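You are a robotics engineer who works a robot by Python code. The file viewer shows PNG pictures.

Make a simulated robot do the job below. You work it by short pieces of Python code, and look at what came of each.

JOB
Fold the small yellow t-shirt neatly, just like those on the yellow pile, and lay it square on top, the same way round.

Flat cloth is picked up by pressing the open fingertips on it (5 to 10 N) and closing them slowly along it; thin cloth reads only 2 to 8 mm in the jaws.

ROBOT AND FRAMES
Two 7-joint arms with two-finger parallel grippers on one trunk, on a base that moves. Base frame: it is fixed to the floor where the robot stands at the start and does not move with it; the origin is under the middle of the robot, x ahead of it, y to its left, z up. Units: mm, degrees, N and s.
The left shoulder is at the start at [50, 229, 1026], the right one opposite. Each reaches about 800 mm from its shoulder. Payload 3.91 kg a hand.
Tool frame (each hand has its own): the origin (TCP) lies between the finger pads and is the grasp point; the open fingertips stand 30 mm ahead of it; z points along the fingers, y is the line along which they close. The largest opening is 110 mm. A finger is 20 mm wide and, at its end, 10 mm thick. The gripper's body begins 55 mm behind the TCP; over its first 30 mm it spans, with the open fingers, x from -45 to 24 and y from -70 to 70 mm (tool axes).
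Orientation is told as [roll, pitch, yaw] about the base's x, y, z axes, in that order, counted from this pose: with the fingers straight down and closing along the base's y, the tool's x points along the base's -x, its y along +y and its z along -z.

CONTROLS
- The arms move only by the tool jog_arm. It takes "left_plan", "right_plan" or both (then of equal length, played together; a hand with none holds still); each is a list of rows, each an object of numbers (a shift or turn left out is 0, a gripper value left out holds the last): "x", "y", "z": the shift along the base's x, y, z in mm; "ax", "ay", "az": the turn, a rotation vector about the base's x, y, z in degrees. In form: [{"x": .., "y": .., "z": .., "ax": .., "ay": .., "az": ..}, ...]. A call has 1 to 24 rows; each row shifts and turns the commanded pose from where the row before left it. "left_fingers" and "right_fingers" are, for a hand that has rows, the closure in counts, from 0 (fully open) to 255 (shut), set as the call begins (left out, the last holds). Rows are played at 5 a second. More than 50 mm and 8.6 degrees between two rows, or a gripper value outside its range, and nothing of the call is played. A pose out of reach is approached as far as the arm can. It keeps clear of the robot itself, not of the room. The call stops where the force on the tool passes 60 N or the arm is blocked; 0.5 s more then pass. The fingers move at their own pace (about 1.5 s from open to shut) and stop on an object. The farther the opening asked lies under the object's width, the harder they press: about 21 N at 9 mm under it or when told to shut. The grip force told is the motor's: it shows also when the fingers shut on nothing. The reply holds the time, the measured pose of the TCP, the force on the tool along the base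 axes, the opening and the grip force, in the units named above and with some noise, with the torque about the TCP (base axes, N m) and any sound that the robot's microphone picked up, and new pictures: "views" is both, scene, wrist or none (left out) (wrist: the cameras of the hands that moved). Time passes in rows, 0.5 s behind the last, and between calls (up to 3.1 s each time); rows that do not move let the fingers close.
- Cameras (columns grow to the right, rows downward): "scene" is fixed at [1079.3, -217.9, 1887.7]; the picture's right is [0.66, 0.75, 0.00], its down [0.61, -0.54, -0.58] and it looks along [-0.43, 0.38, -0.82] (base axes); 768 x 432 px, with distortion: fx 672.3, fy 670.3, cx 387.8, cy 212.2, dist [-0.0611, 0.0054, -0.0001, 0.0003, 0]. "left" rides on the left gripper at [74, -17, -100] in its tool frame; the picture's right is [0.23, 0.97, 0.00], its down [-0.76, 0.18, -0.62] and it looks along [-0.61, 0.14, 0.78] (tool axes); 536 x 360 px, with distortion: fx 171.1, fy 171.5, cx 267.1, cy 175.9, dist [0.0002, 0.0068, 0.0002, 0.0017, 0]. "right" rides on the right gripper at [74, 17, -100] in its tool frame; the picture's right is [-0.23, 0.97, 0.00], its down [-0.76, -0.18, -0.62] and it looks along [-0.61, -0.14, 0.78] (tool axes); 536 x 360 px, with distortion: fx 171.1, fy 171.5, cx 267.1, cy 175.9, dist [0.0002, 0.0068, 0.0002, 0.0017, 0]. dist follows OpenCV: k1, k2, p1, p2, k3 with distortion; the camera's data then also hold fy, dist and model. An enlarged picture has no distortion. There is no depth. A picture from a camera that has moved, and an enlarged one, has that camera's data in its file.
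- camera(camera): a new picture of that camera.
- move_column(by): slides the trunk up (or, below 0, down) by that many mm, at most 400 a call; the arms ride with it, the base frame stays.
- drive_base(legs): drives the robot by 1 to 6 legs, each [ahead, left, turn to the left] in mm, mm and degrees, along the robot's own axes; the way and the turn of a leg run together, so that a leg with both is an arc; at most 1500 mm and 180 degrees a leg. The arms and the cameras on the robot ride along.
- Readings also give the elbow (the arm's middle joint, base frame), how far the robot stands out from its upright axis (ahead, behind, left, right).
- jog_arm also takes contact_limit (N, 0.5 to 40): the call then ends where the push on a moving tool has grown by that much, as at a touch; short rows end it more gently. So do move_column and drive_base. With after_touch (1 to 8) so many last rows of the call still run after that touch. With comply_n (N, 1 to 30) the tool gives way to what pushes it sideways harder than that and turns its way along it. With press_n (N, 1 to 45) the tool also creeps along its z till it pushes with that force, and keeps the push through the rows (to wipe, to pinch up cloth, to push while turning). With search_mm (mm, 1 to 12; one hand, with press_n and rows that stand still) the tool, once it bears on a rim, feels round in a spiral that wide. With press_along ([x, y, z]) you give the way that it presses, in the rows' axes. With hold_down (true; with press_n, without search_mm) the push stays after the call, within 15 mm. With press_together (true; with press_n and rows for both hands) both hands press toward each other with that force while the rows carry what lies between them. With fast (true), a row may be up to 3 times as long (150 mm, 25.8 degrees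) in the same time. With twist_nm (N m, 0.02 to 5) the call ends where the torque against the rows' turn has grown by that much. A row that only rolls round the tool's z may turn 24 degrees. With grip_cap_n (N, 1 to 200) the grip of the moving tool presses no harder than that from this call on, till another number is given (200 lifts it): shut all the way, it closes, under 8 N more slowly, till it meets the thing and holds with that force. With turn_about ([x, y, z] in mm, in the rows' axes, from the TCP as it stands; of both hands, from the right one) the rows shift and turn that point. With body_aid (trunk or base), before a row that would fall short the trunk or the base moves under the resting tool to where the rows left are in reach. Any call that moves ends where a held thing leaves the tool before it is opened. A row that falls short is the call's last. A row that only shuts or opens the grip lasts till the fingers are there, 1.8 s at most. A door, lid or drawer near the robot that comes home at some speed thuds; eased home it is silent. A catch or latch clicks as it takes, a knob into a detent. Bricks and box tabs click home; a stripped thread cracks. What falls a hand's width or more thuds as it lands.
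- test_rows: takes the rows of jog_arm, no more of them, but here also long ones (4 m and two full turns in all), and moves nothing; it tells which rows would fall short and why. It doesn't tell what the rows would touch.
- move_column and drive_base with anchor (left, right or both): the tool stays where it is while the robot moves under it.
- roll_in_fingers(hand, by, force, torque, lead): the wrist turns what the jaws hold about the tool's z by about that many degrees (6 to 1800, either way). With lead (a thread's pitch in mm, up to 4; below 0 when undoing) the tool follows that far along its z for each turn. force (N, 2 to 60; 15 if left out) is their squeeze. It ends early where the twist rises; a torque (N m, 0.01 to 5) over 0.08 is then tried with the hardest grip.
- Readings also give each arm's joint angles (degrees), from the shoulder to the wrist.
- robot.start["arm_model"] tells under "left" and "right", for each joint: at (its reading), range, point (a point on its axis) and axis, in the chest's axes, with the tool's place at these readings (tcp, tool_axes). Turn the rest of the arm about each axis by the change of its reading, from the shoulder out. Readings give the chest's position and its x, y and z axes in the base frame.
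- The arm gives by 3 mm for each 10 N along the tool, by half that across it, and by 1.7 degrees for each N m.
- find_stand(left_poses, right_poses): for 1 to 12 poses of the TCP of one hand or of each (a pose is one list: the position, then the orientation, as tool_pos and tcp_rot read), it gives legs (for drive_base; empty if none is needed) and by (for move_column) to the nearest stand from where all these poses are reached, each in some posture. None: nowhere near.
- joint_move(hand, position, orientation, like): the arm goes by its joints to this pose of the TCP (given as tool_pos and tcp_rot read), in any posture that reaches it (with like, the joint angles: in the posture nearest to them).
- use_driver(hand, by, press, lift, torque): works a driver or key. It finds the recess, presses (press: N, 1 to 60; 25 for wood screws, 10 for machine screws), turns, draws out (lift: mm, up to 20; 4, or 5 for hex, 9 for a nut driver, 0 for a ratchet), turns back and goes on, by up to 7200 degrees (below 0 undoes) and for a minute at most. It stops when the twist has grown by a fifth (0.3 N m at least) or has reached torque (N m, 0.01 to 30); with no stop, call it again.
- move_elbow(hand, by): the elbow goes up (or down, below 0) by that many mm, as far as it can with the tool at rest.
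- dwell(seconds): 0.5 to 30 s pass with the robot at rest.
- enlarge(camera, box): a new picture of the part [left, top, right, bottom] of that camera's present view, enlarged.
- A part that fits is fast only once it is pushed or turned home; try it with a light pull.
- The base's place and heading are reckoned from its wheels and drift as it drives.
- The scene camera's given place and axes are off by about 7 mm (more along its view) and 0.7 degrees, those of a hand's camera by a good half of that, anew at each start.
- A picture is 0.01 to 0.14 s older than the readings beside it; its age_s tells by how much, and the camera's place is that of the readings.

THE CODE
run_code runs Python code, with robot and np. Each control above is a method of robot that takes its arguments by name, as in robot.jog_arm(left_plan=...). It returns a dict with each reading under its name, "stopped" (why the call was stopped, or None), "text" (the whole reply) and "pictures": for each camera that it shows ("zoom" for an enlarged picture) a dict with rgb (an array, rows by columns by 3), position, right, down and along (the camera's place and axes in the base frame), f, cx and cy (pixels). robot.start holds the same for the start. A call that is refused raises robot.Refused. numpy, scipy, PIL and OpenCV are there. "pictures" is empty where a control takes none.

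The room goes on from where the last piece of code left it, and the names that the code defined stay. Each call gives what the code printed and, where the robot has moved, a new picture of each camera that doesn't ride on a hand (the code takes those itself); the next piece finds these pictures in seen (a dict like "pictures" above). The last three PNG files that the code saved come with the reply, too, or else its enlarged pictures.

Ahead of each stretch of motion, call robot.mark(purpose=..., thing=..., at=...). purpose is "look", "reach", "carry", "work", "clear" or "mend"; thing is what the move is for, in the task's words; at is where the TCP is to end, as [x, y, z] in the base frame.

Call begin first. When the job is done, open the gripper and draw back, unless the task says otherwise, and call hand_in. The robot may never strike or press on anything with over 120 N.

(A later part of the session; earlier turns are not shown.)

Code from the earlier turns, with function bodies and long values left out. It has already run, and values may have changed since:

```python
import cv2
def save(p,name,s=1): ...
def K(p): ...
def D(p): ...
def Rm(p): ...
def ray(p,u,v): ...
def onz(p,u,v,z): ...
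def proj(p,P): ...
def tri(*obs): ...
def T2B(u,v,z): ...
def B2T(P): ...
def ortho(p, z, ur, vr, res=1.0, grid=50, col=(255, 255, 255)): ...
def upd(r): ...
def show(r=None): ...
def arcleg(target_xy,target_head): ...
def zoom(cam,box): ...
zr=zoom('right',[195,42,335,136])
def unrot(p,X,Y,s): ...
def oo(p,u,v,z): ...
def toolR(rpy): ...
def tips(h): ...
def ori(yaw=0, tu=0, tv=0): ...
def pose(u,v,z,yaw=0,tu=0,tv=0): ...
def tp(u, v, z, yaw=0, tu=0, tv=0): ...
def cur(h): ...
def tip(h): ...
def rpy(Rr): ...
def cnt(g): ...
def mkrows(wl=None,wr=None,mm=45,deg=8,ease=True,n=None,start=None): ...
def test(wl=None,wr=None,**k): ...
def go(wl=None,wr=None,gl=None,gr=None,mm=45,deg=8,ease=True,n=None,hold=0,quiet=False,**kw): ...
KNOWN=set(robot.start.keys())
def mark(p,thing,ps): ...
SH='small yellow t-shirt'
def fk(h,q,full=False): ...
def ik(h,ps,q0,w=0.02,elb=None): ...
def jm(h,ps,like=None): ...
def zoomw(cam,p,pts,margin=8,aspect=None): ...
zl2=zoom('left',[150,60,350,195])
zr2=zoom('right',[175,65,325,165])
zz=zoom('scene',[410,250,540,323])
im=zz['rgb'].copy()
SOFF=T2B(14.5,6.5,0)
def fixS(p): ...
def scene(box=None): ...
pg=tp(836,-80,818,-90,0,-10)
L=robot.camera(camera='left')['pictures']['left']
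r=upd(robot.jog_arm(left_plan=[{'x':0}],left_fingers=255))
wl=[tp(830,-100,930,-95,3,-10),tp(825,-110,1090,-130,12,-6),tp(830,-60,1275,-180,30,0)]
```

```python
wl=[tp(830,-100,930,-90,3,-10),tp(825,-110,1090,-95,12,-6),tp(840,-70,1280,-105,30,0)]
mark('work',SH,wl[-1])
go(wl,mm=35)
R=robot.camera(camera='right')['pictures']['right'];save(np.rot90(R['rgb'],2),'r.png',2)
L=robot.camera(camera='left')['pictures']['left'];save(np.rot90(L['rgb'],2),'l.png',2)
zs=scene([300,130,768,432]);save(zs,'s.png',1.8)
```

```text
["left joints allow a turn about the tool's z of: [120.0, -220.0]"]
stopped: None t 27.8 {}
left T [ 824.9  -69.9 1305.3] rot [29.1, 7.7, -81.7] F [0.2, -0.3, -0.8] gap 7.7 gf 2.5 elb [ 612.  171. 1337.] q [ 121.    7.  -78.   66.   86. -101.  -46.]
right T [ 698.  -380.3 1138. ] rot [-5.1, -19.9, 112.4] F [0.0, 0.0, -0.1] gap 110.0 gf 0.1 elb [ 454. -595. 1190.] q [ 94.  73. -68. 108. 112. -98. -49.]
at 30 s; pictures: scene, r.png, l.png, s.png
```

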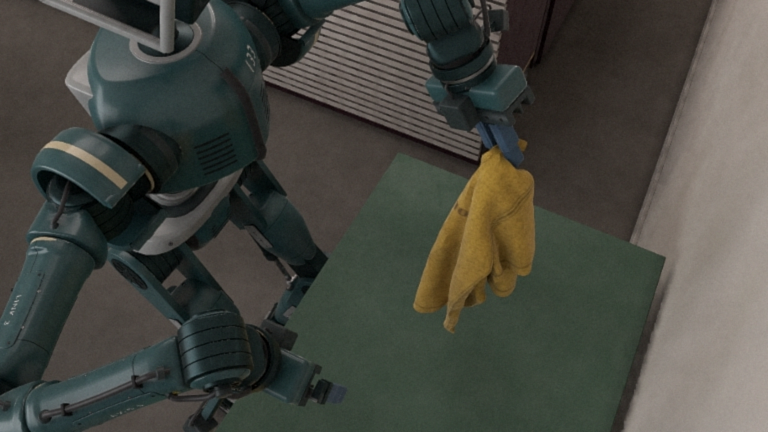

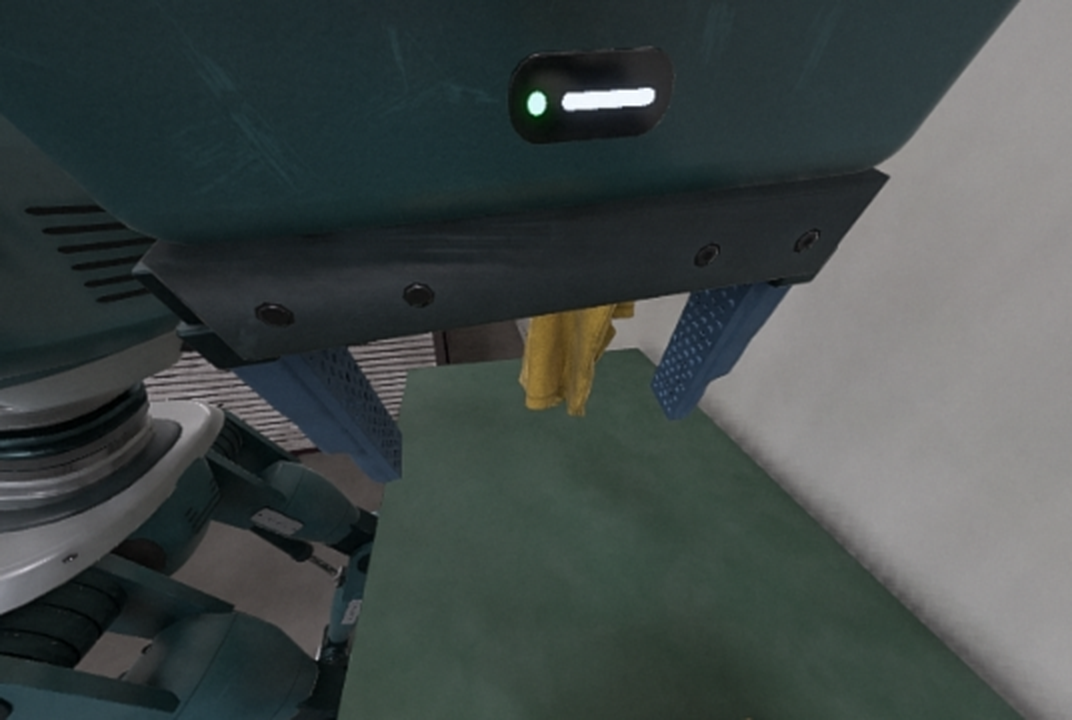

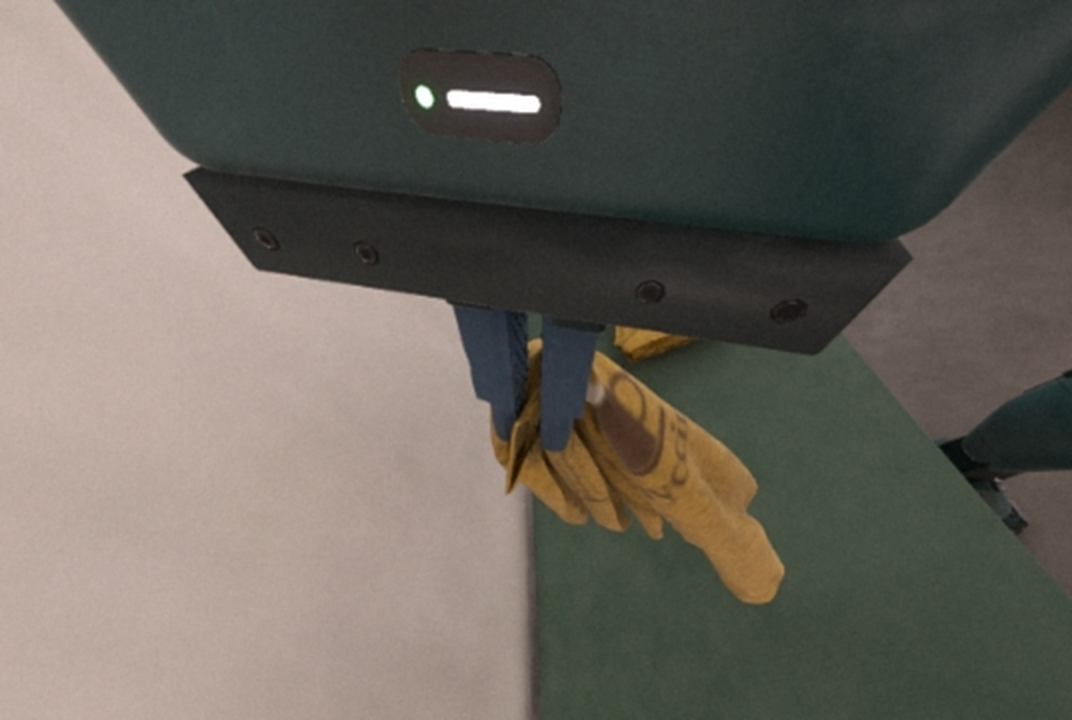

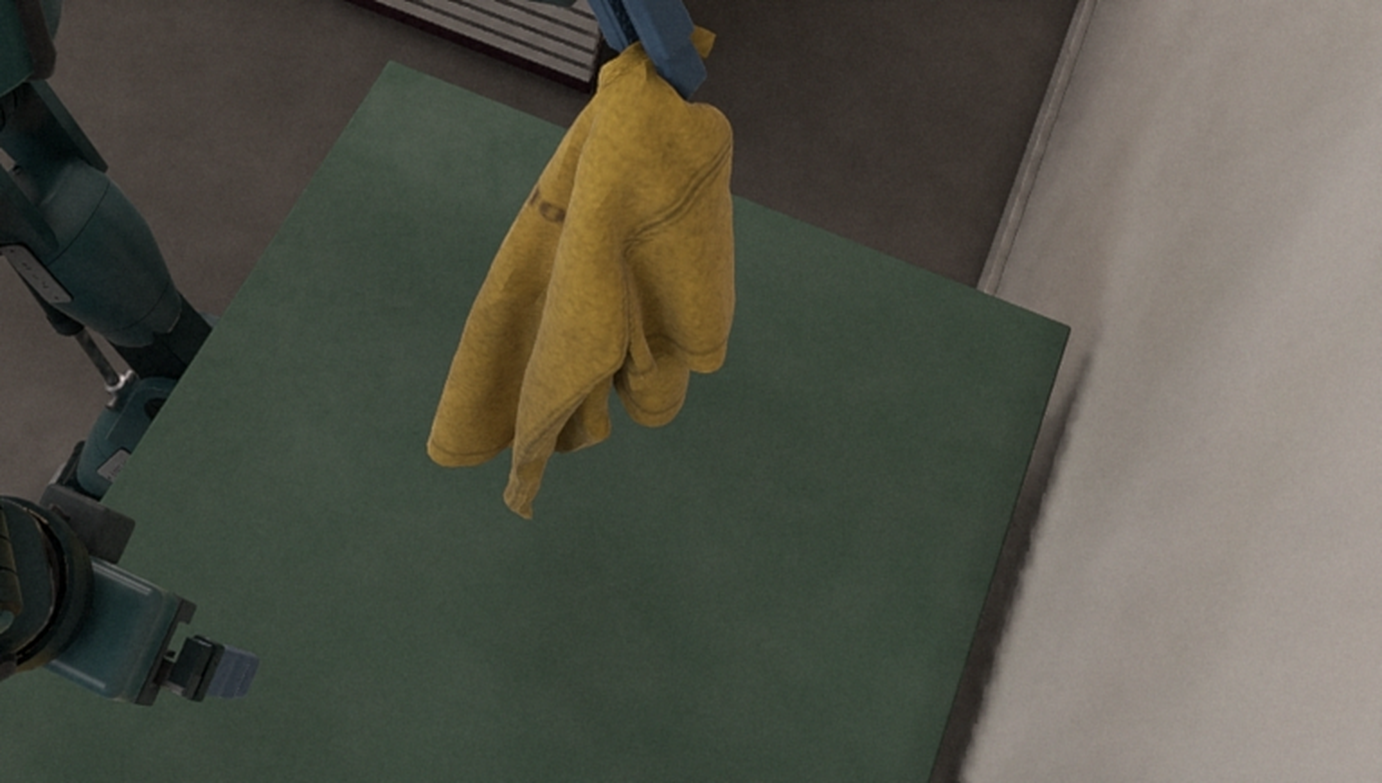

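```python
zs=scene([400,115,600,228]);save(zs,'s.png',1.8)
zl=zoom('left',[135,50,335,200]);save(np.rot90(zl['rgb'],2),'l.png',2.5)
zr=zoom('right',[205,145,295,215]);save(np.rot90(zr['rgb'],2),'r.png',2)
print(tip('left'))
```

```text
[ 839.95144092  -69.79974913 1279.3231922 ]
at 30 s; pictures: s.png, l.png, r.png
```

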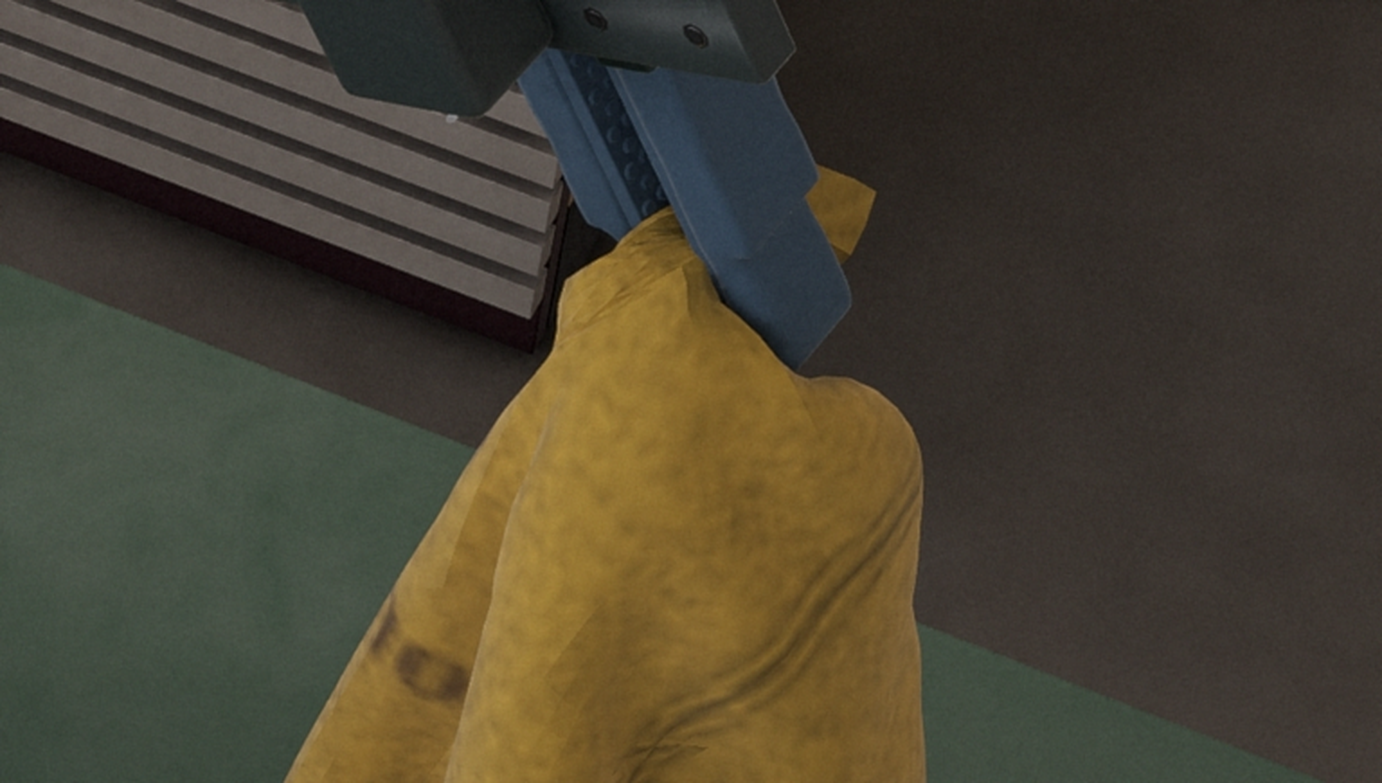

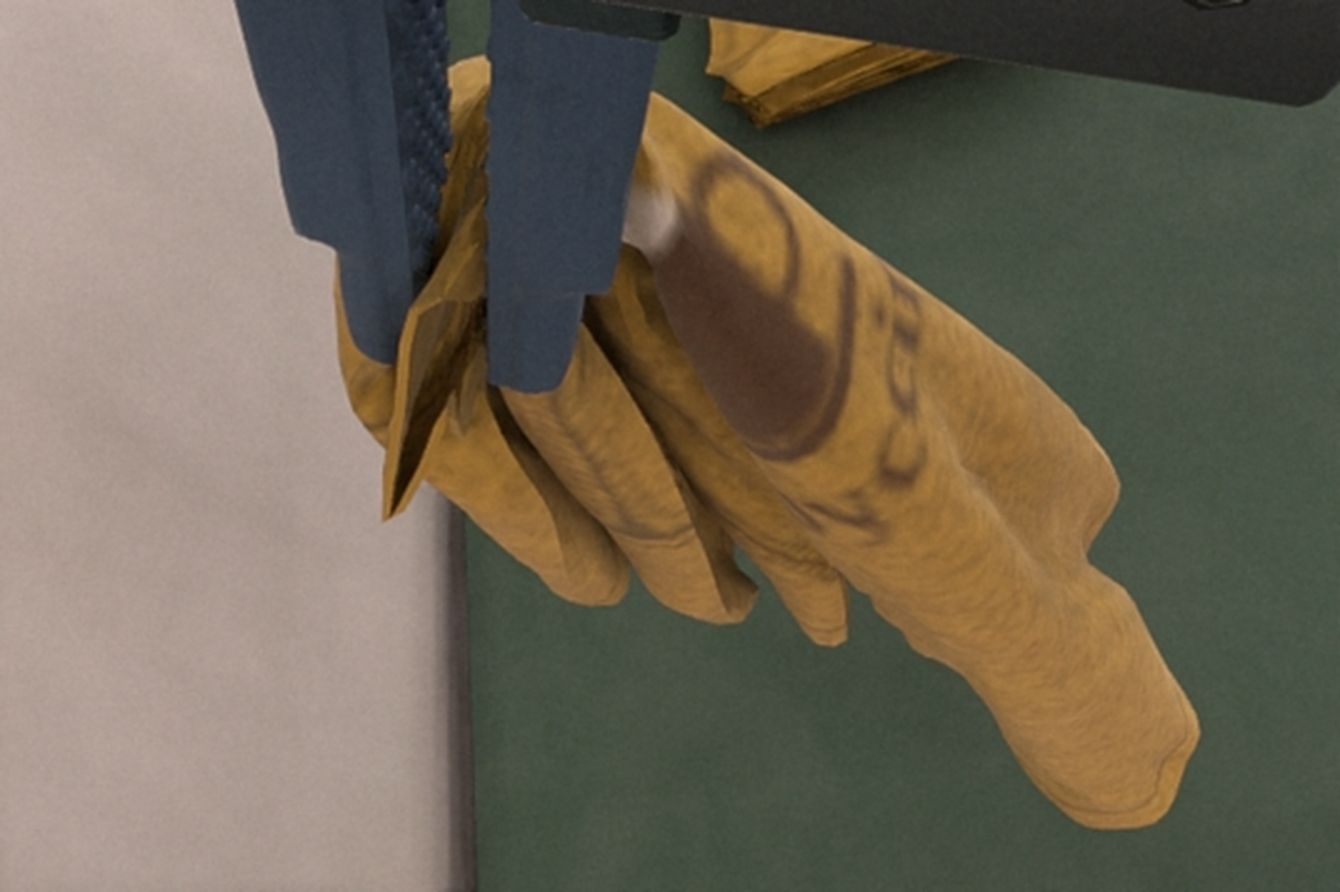

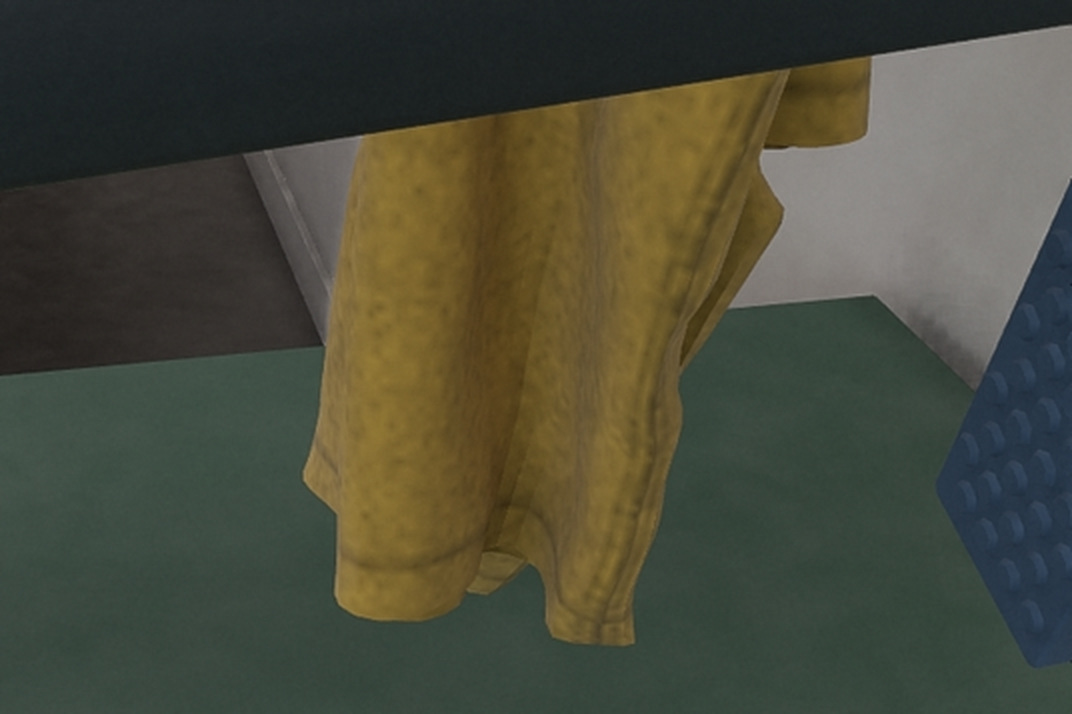

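```python
zs2=scene([300,130,768,432])
def sc(p,X,Y,s): return (p,(X+.5)/s-.5,(Y+.5)/s-.5)
print('cornerA',*[ (B2T(x).round(),np.round(e,1)) for x,e in [tri(sc(zs2,529,518,1.8),unrot(zr,633,645,2))]])
print('lobe2 R+S',*[ (B2T(x).round(),np.round(e,1)) for x,e in [tri(sc(zs2,440,465,1.8),unrot(zr,380,620,2))]])
print('lobe2 R+L',*[ (B2T(x).round(),np.round(e,1)) for x,e in [tri(unrot(zl,1118,500,2.5),unrot(zr,350,612,2))]])
print('lobe1 R+L',*[ (B2T(x).round(),np.round(e,1)) for x,e in [tri(unrot(zl,1180,790,2.5),unrot(zr,305,478,2))]])
print('cornerB R+L',*[ (B2T(x).round(),np.round(e,1)) for x,e in [tri(unrot(zl,838,645,2.5),unrot(zr,485,595,2))]])
print('sleeveA R+S',*[ (B2T(x).round(),np.round(e,1)) for x,e in [tri(sc(zs2,718,370,1.8),unrot(zr,865,138,2))]])
print('sleeveB L+S',*[ (B2T(x).round(),np.round(e,1)) for x,e in [tri(sc(zs2,650,426,1.8),unrot(zl,740,620,2.5))]])
zs3=scene([390,230,560,340]);save(zs3,'s.png',1.8)
wl=[tp(990,-45,1245,-105,45,0),tp(900,-40,1090,-105,40,0),tp(740,-35,920,-105,30,0),tp(590,-30,815,-105,20,0)]
test(wl)
```

```text
cornerA (array([ 828., -135.,  905.]), array([4.7, 4.7]))
lobe2 R+S (array([ 761., -130.,  918.]), array([0.6, 0.6]))
lobe2 R+L (array([ 756., -124.,  917.]), array([0.5, 0.5]))
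lobe1 R+L (array([768., -30., 897.]), array([5.6, 5.6]))
cornerB R+L (array([843., -87., 891.]), array([37.5, 37.5]))
sleeveA R+S (array([ 908.,  -58., 1019.]), array([13.3, 13.3]))
sleeveB L+S (array([ 882.,  -87., 1003.]), array([7.7, 7.7]))
18 rows: every row is in reach
at 30 s; pictures: scene, s.png
```

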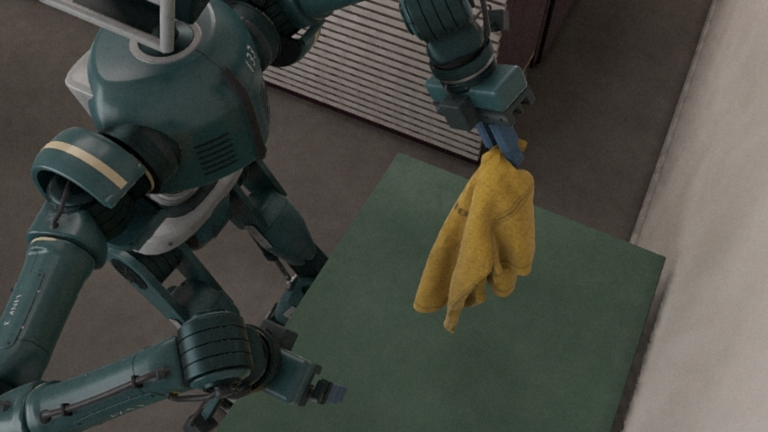

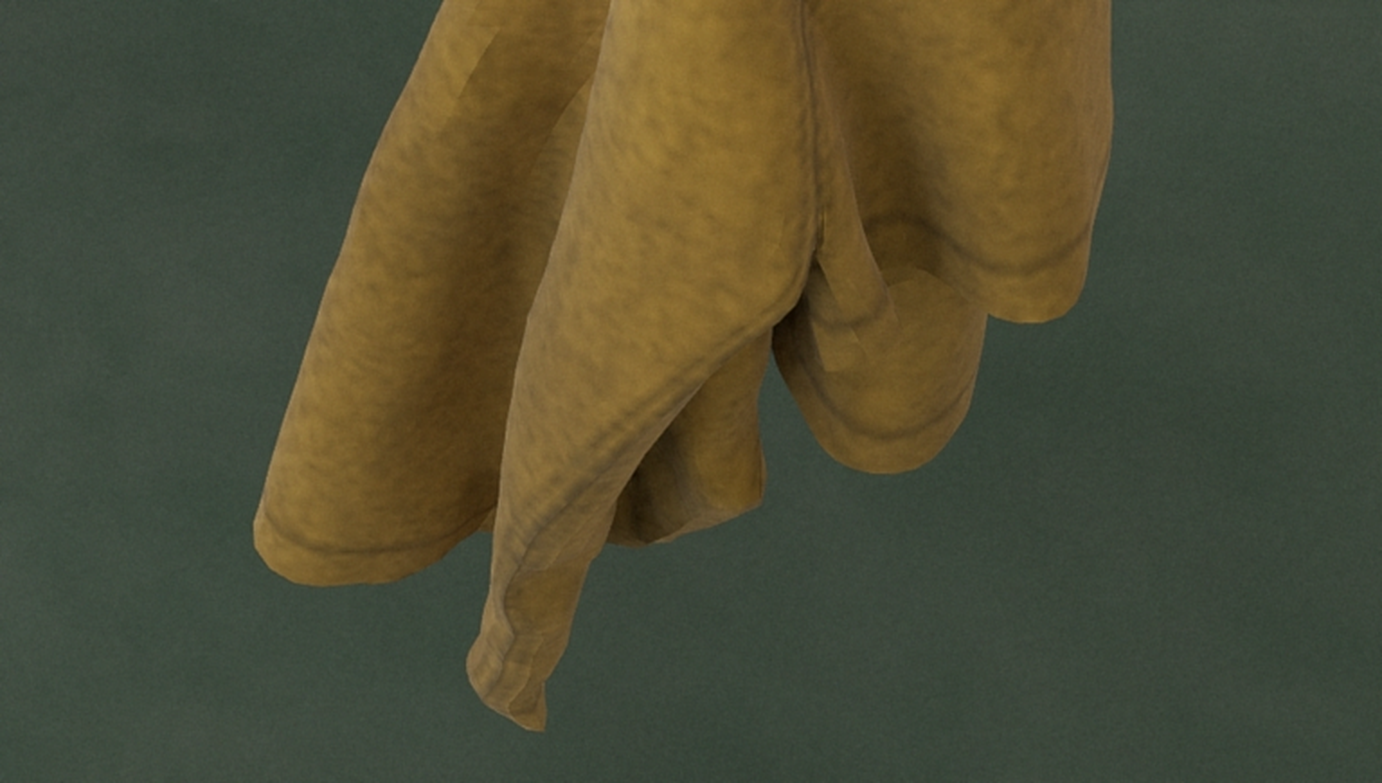

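```python
wl=[tp(960,-50,1255,-105,42,0),tp(1010,-40,1190,-105,45,0),tp(910,-35,1080,-105,40,0),tp(750,-30,930,-105,30,0),tp(600,-30,822,-105,18,0)]
test(wl)
mark('work',SH,wl[-1])
go(wl,mm=42)
R=robot.camera(camera='right')['pictures']['right'];save(np.rot90(R['rgb'],2),'r.png',2)
zs=scene([250,180,640,432]);save(zs,'s.png',1.8)
```

```text
18 rows: every row is in reach
["left joints allow a turn about the tool's z of: [230.0, -230.0]"]
stopped: None t 34.0 {}
left T [590.1 -29.9 850.8] rot [17.6, 4.6, -82.8] F [0.5, -0.1, 0.2] gap 7.6 gf 2.5 elb [ 631.  247. 1092.] q [  75.   21. -110.  129.   46.  -88.   10.]
right T [ 698.  -380.2 1138. ] rot [-5.1, -19.9, 112.4] F [-0.2, 0.1, -0.2] gap 110.0 gf 0.1 elb [ 454. -595. 1190.] q [ 94.  73. -68. 108. 112. -98. -49.]
at 34 s; pictures: scene, r.png, s.png
```

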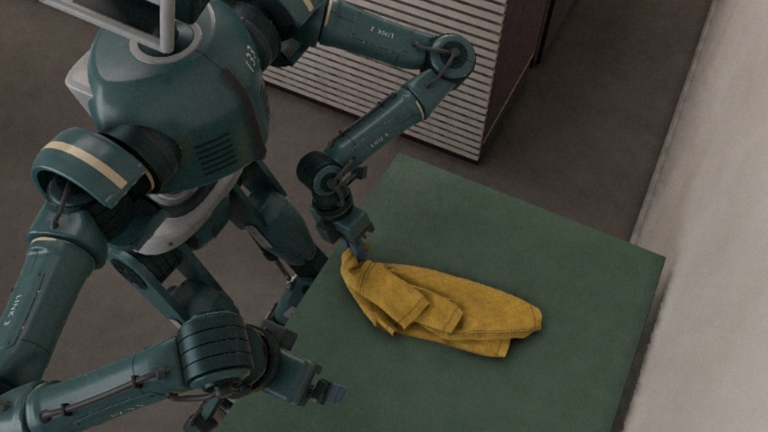

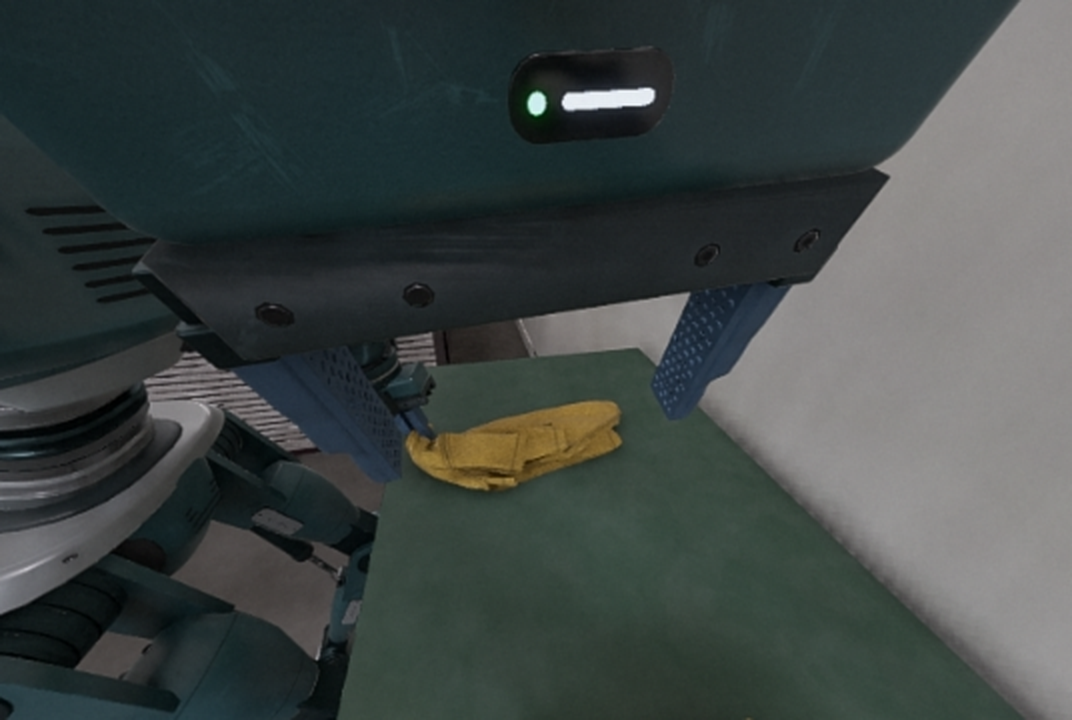

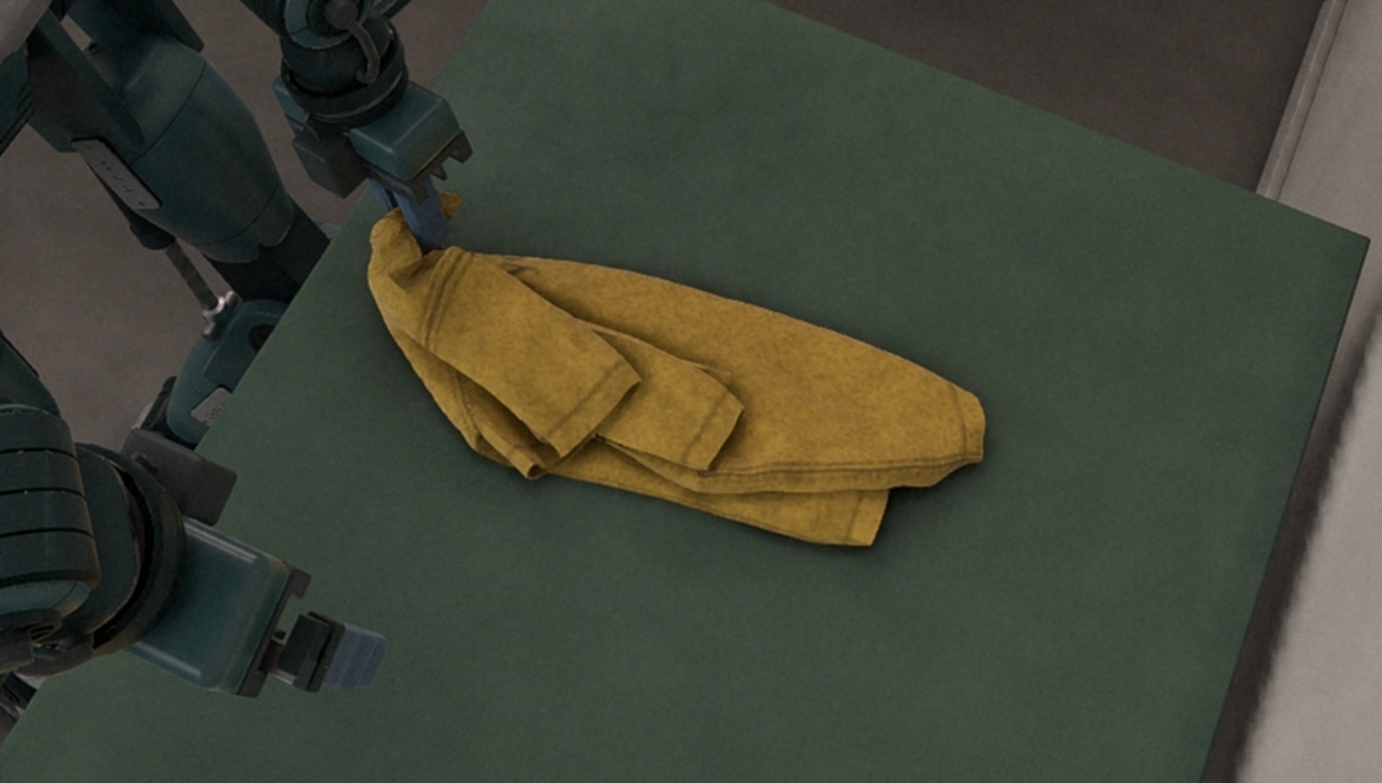

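```python
zs=scene([325,235,555,375]);save(zs,'s.png',2)
zr=zoom('right',[215,95,345,182]);save(np.rot90(zr['rgb'],2),'r.png',2.8)
save(np.hstack([ortho(zs,810,(540,1040),(-200,100),0.5),ortho(zr,810,(540,1040),(-200,100),0.5)]),'o.png')
```

```text
at 34 s; pictures: s.png, r.png, o.png
```

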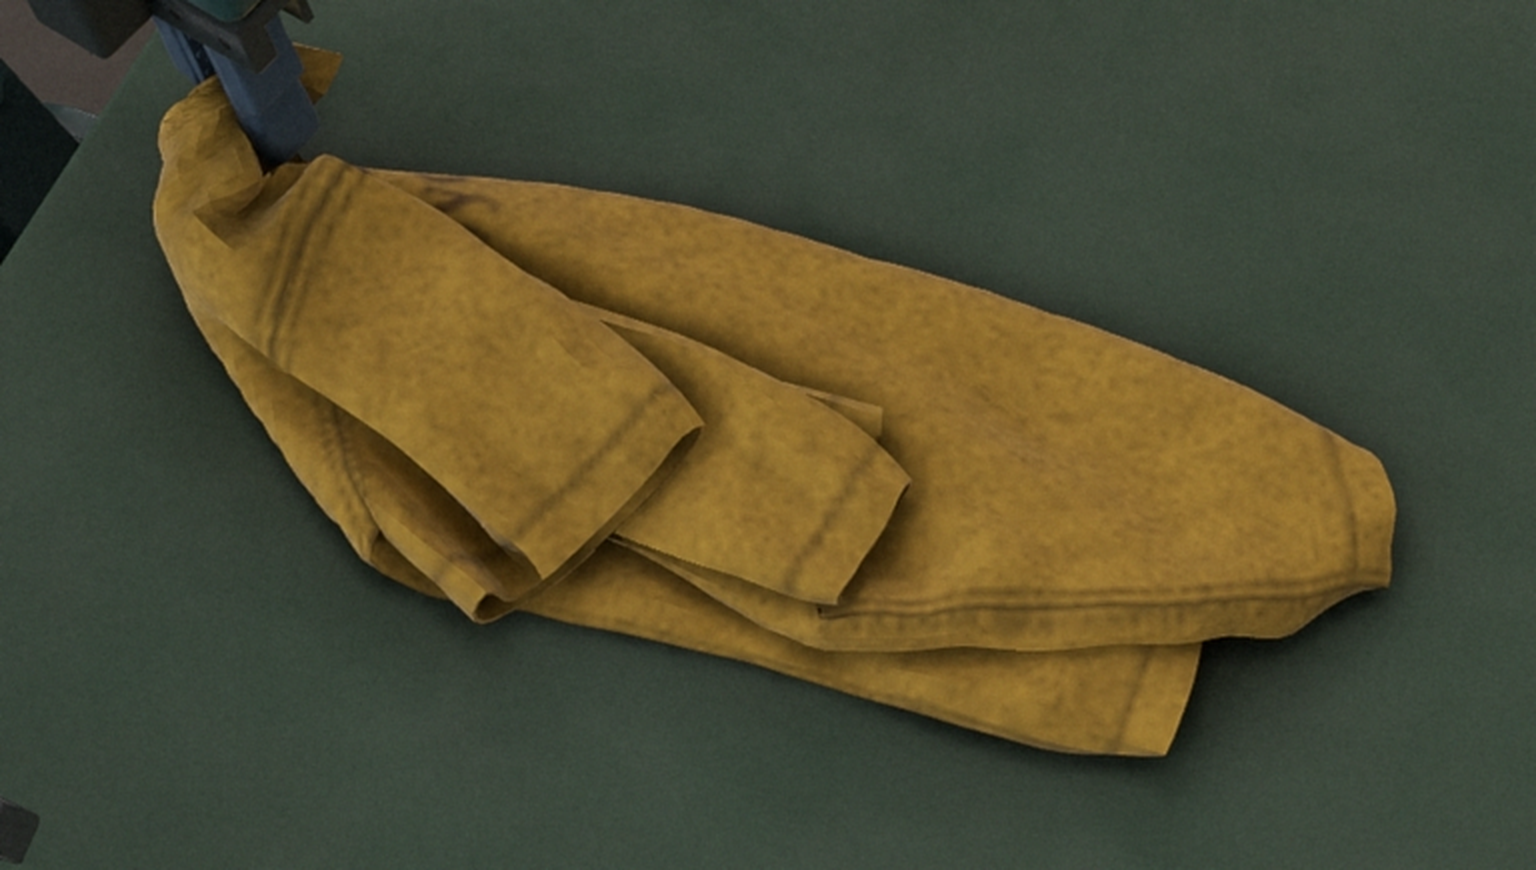

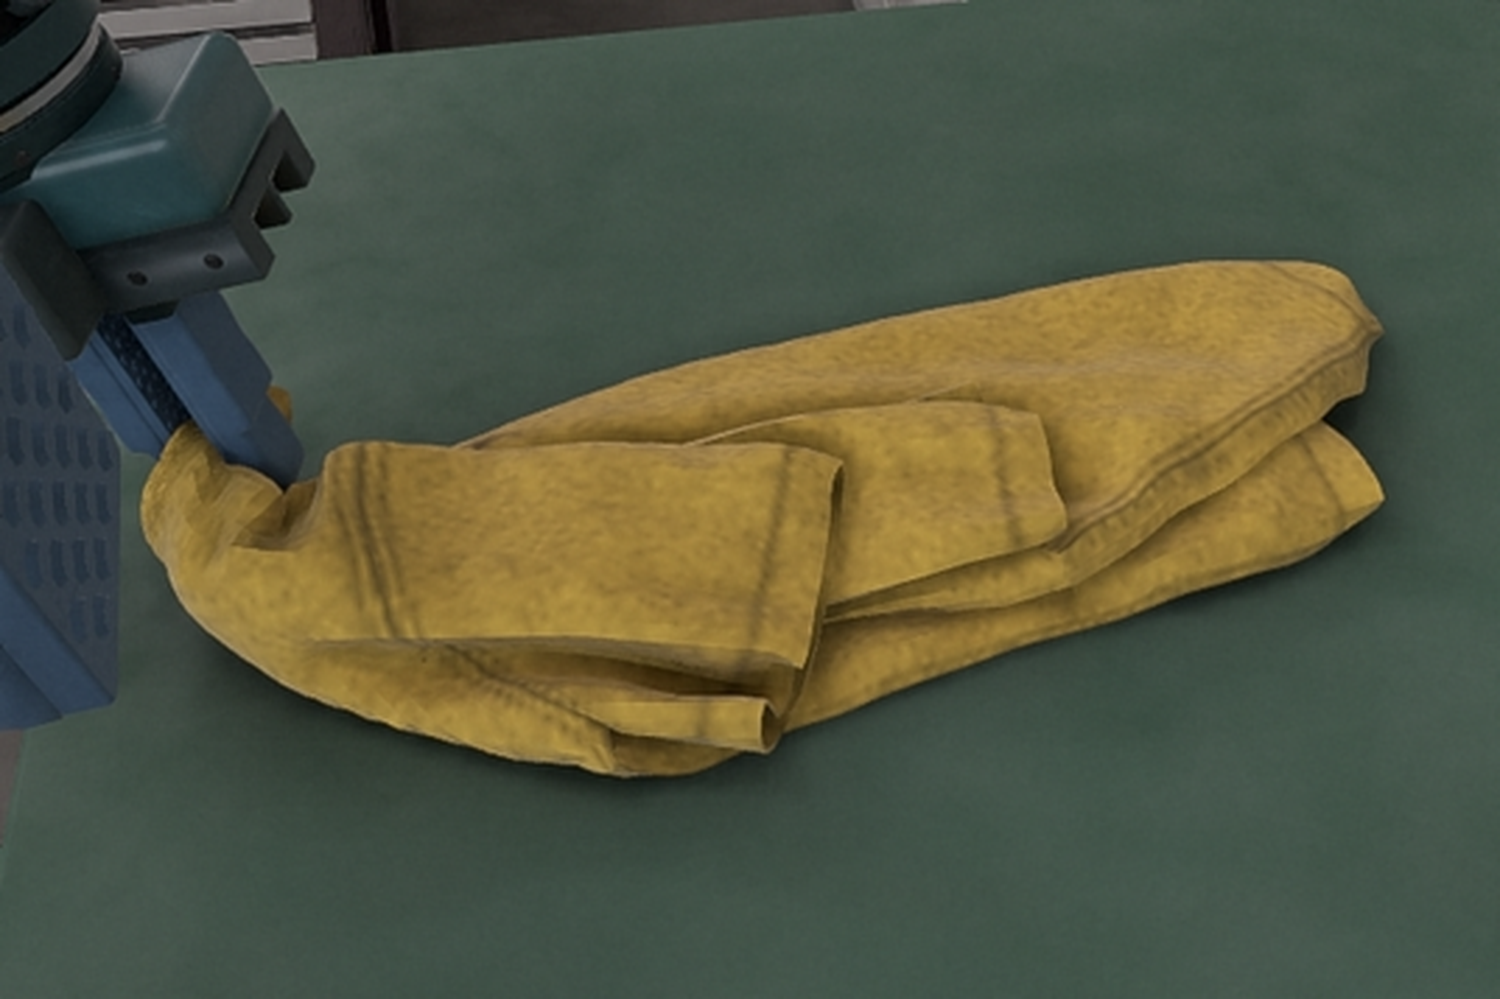

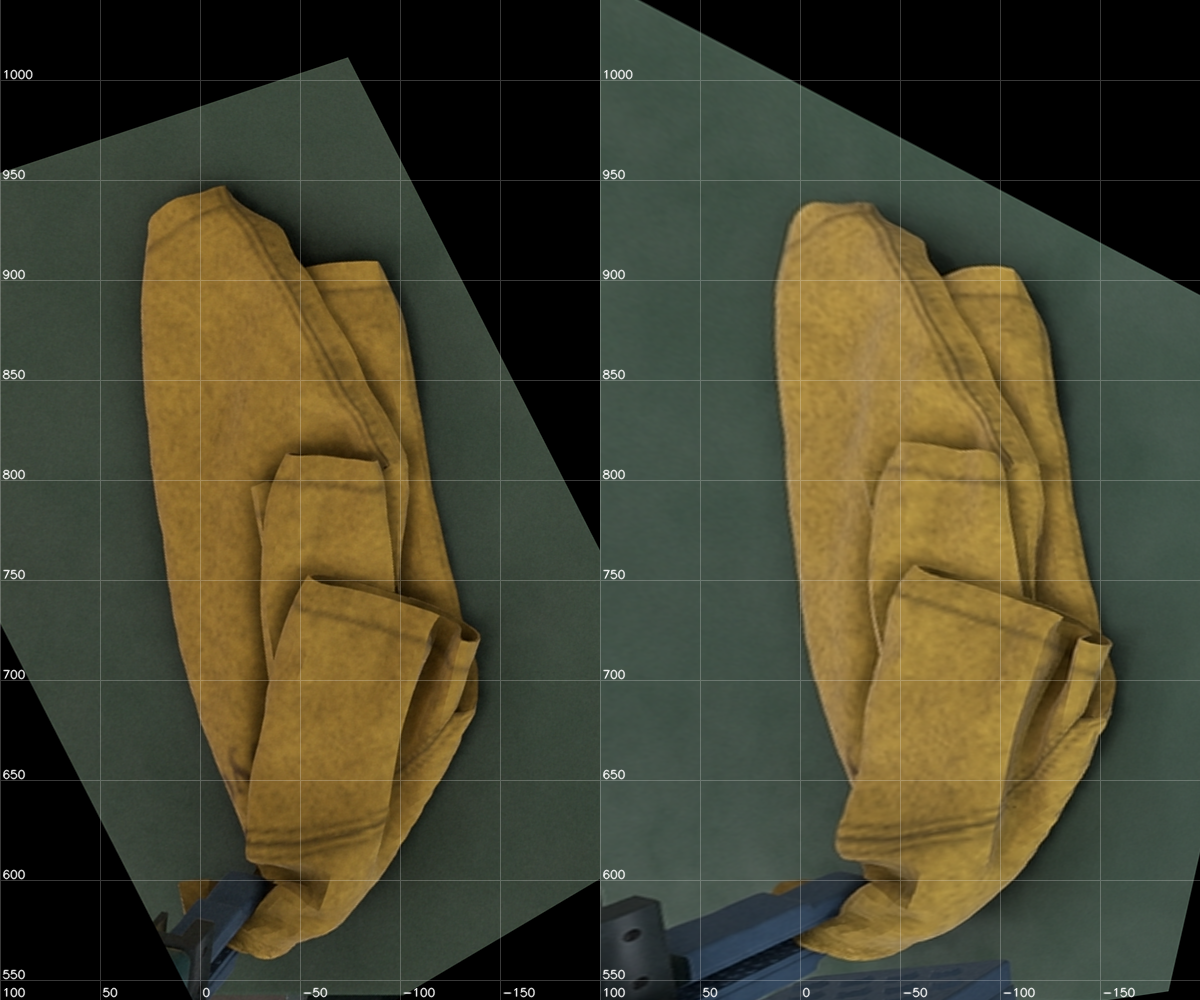

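```python
zs4=scene([440,285,568,367]);save(zs4,'s.png',1.8)
zr4=zoom('right',[218,118,288,165]);save(np.rot90(zr4['rgb'],2),'r.png',2.4)
L=robot.camera(camera='left')['pictures']['left'];save(np.rot90(L['rgb'],2),'l.png',2)
```

```text
at 34 s; pictures: s.png, r.png, l.png
```

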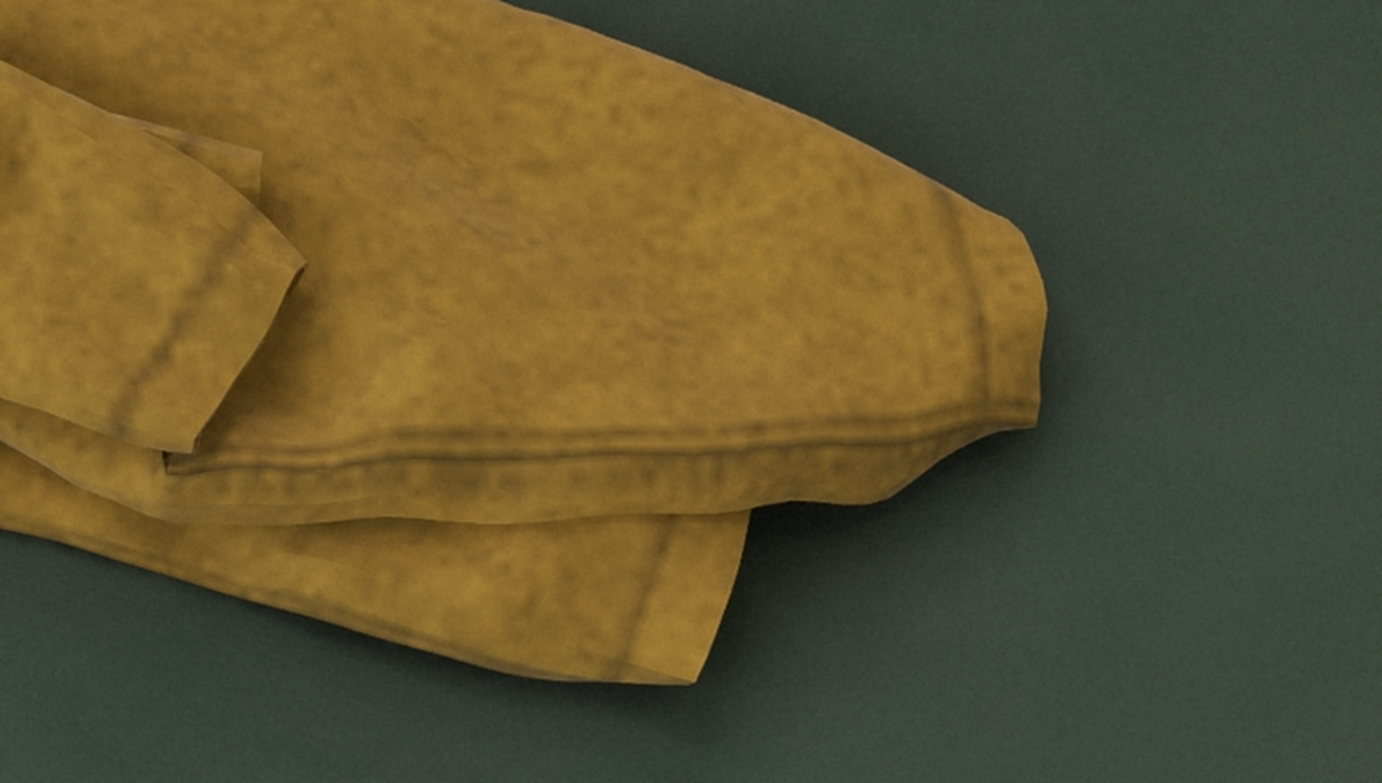

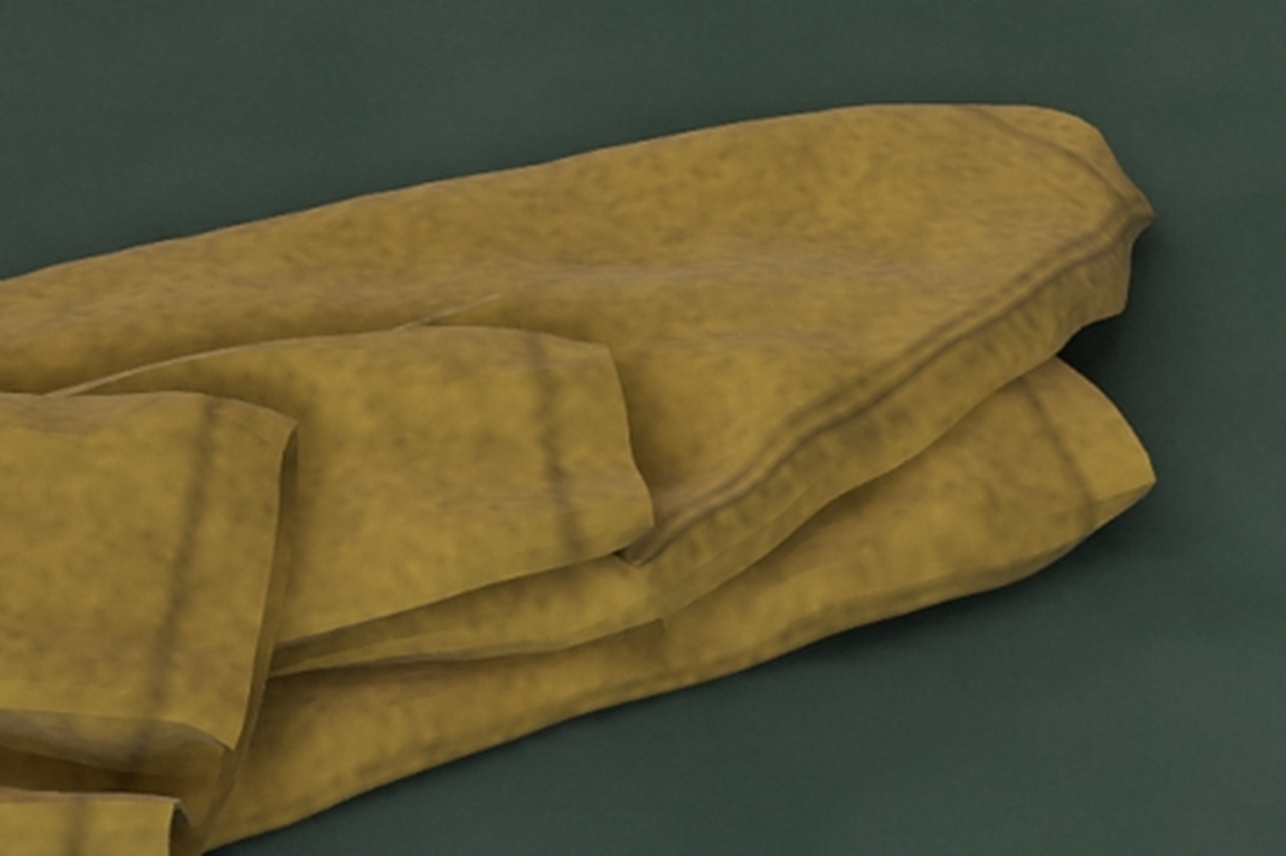

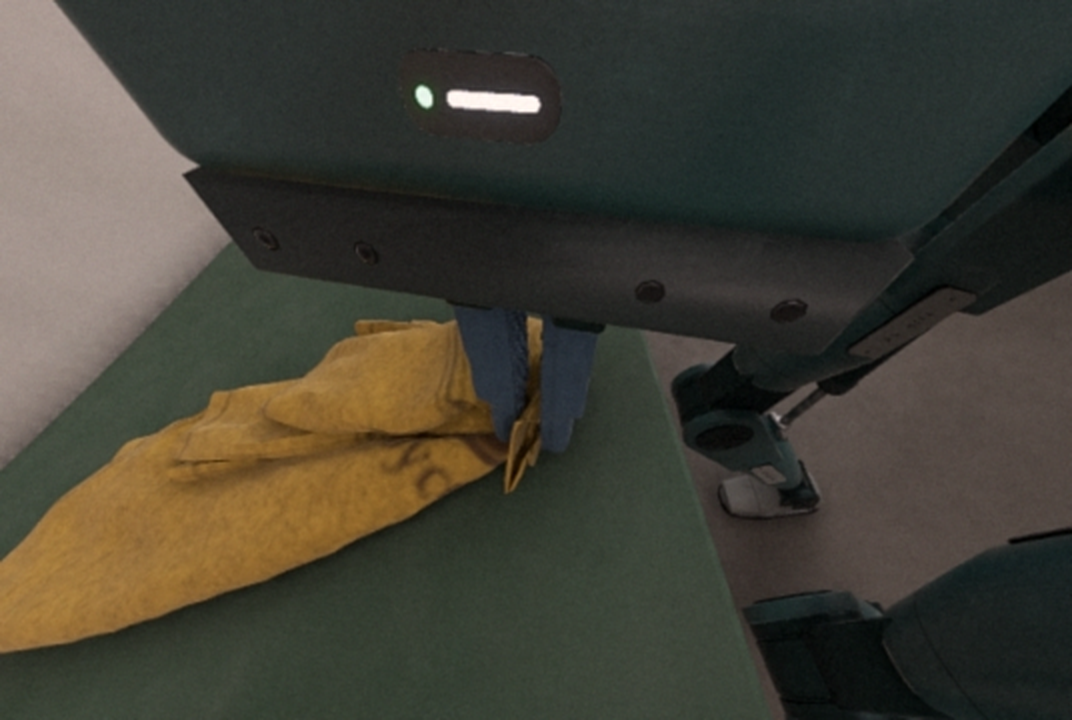

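```python
def trip(*o):
    X,e=tri(*o);return B2T(X).round(1),np.round(e,1)
print('A',trip(sc(zs4,697,683,1.8),unrot(zr4,1155,482,2.4)),'B',trip(sc(zs4,1037,412,1.8),unrot(zr4,1153,215,2.4)))
wl=[tp(598,-28,835,-105,18,0),tp(640,10,940,-85,18,0),tp(780,110,950,-35,22,0),tp(900,120,920,0,25,0)]
wr=[tp(715,-355,1095,82,6,18),tp(770,-280,1020,55,12,12),tp(840,-160,940,20,20,4),tp(872,-100,880,0,22,0)]
test(wl,wr)
mark('clear',SH,wl[0]);r=upd(robot.jog_arm(left_plan=[{'x':0}],left_fingers=cnt(50)))
mark('reach',SH,wr[-1]);go(wl,wr,gl=50,gr=50)
R=robot.camera(camera='right')['pictures']['right'];L=robot.camera(camera='left')['pictures']['left']
save(np.rot90(R['rgb'],2),'r.png',2);save(np.rot90(L['rgb'],2),'l.png',2)
S=scene()
save(np.hstack([ortho(p,803,(800,1020),(-170,70),0.5) for p in(S,L,R)]),'o.png')
```

```text
A (array([912.6, -85.8, 794.4]), array([5.1, 5.1])) B (array([950.7,  -3. , 787.9]), array([6., 6.]))
17 rows: every row is in reach
["left joints allow a turn about the tool's z of: [230.0, -180.0]", "right joints allow a turn about the tool's z of: [150.0, -240.0]"]
stopped: None t 38.9 {}
left T [888.2 119.9 946.7] rot [0.0, -24.8, 21.3] F [0.0, 0.0, 0.1] gap 49.6 gf 0.0 elb [ 595.  331. 1120.] q [ 76.  39. -80.  88.  60. -74.  51.]
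right T [860.6 -99.7 907.5] rot [-0.1, -22.0, 21.4] F [0.0, -0.1, -0.2] gap 50.5 gf 0.0 elb [ 643. -361. 1108.] q [ 77.  14. -88.  78.  58. -77.  68.]
at 39 s; pictures: scene, r.png, l.png, o.png
```

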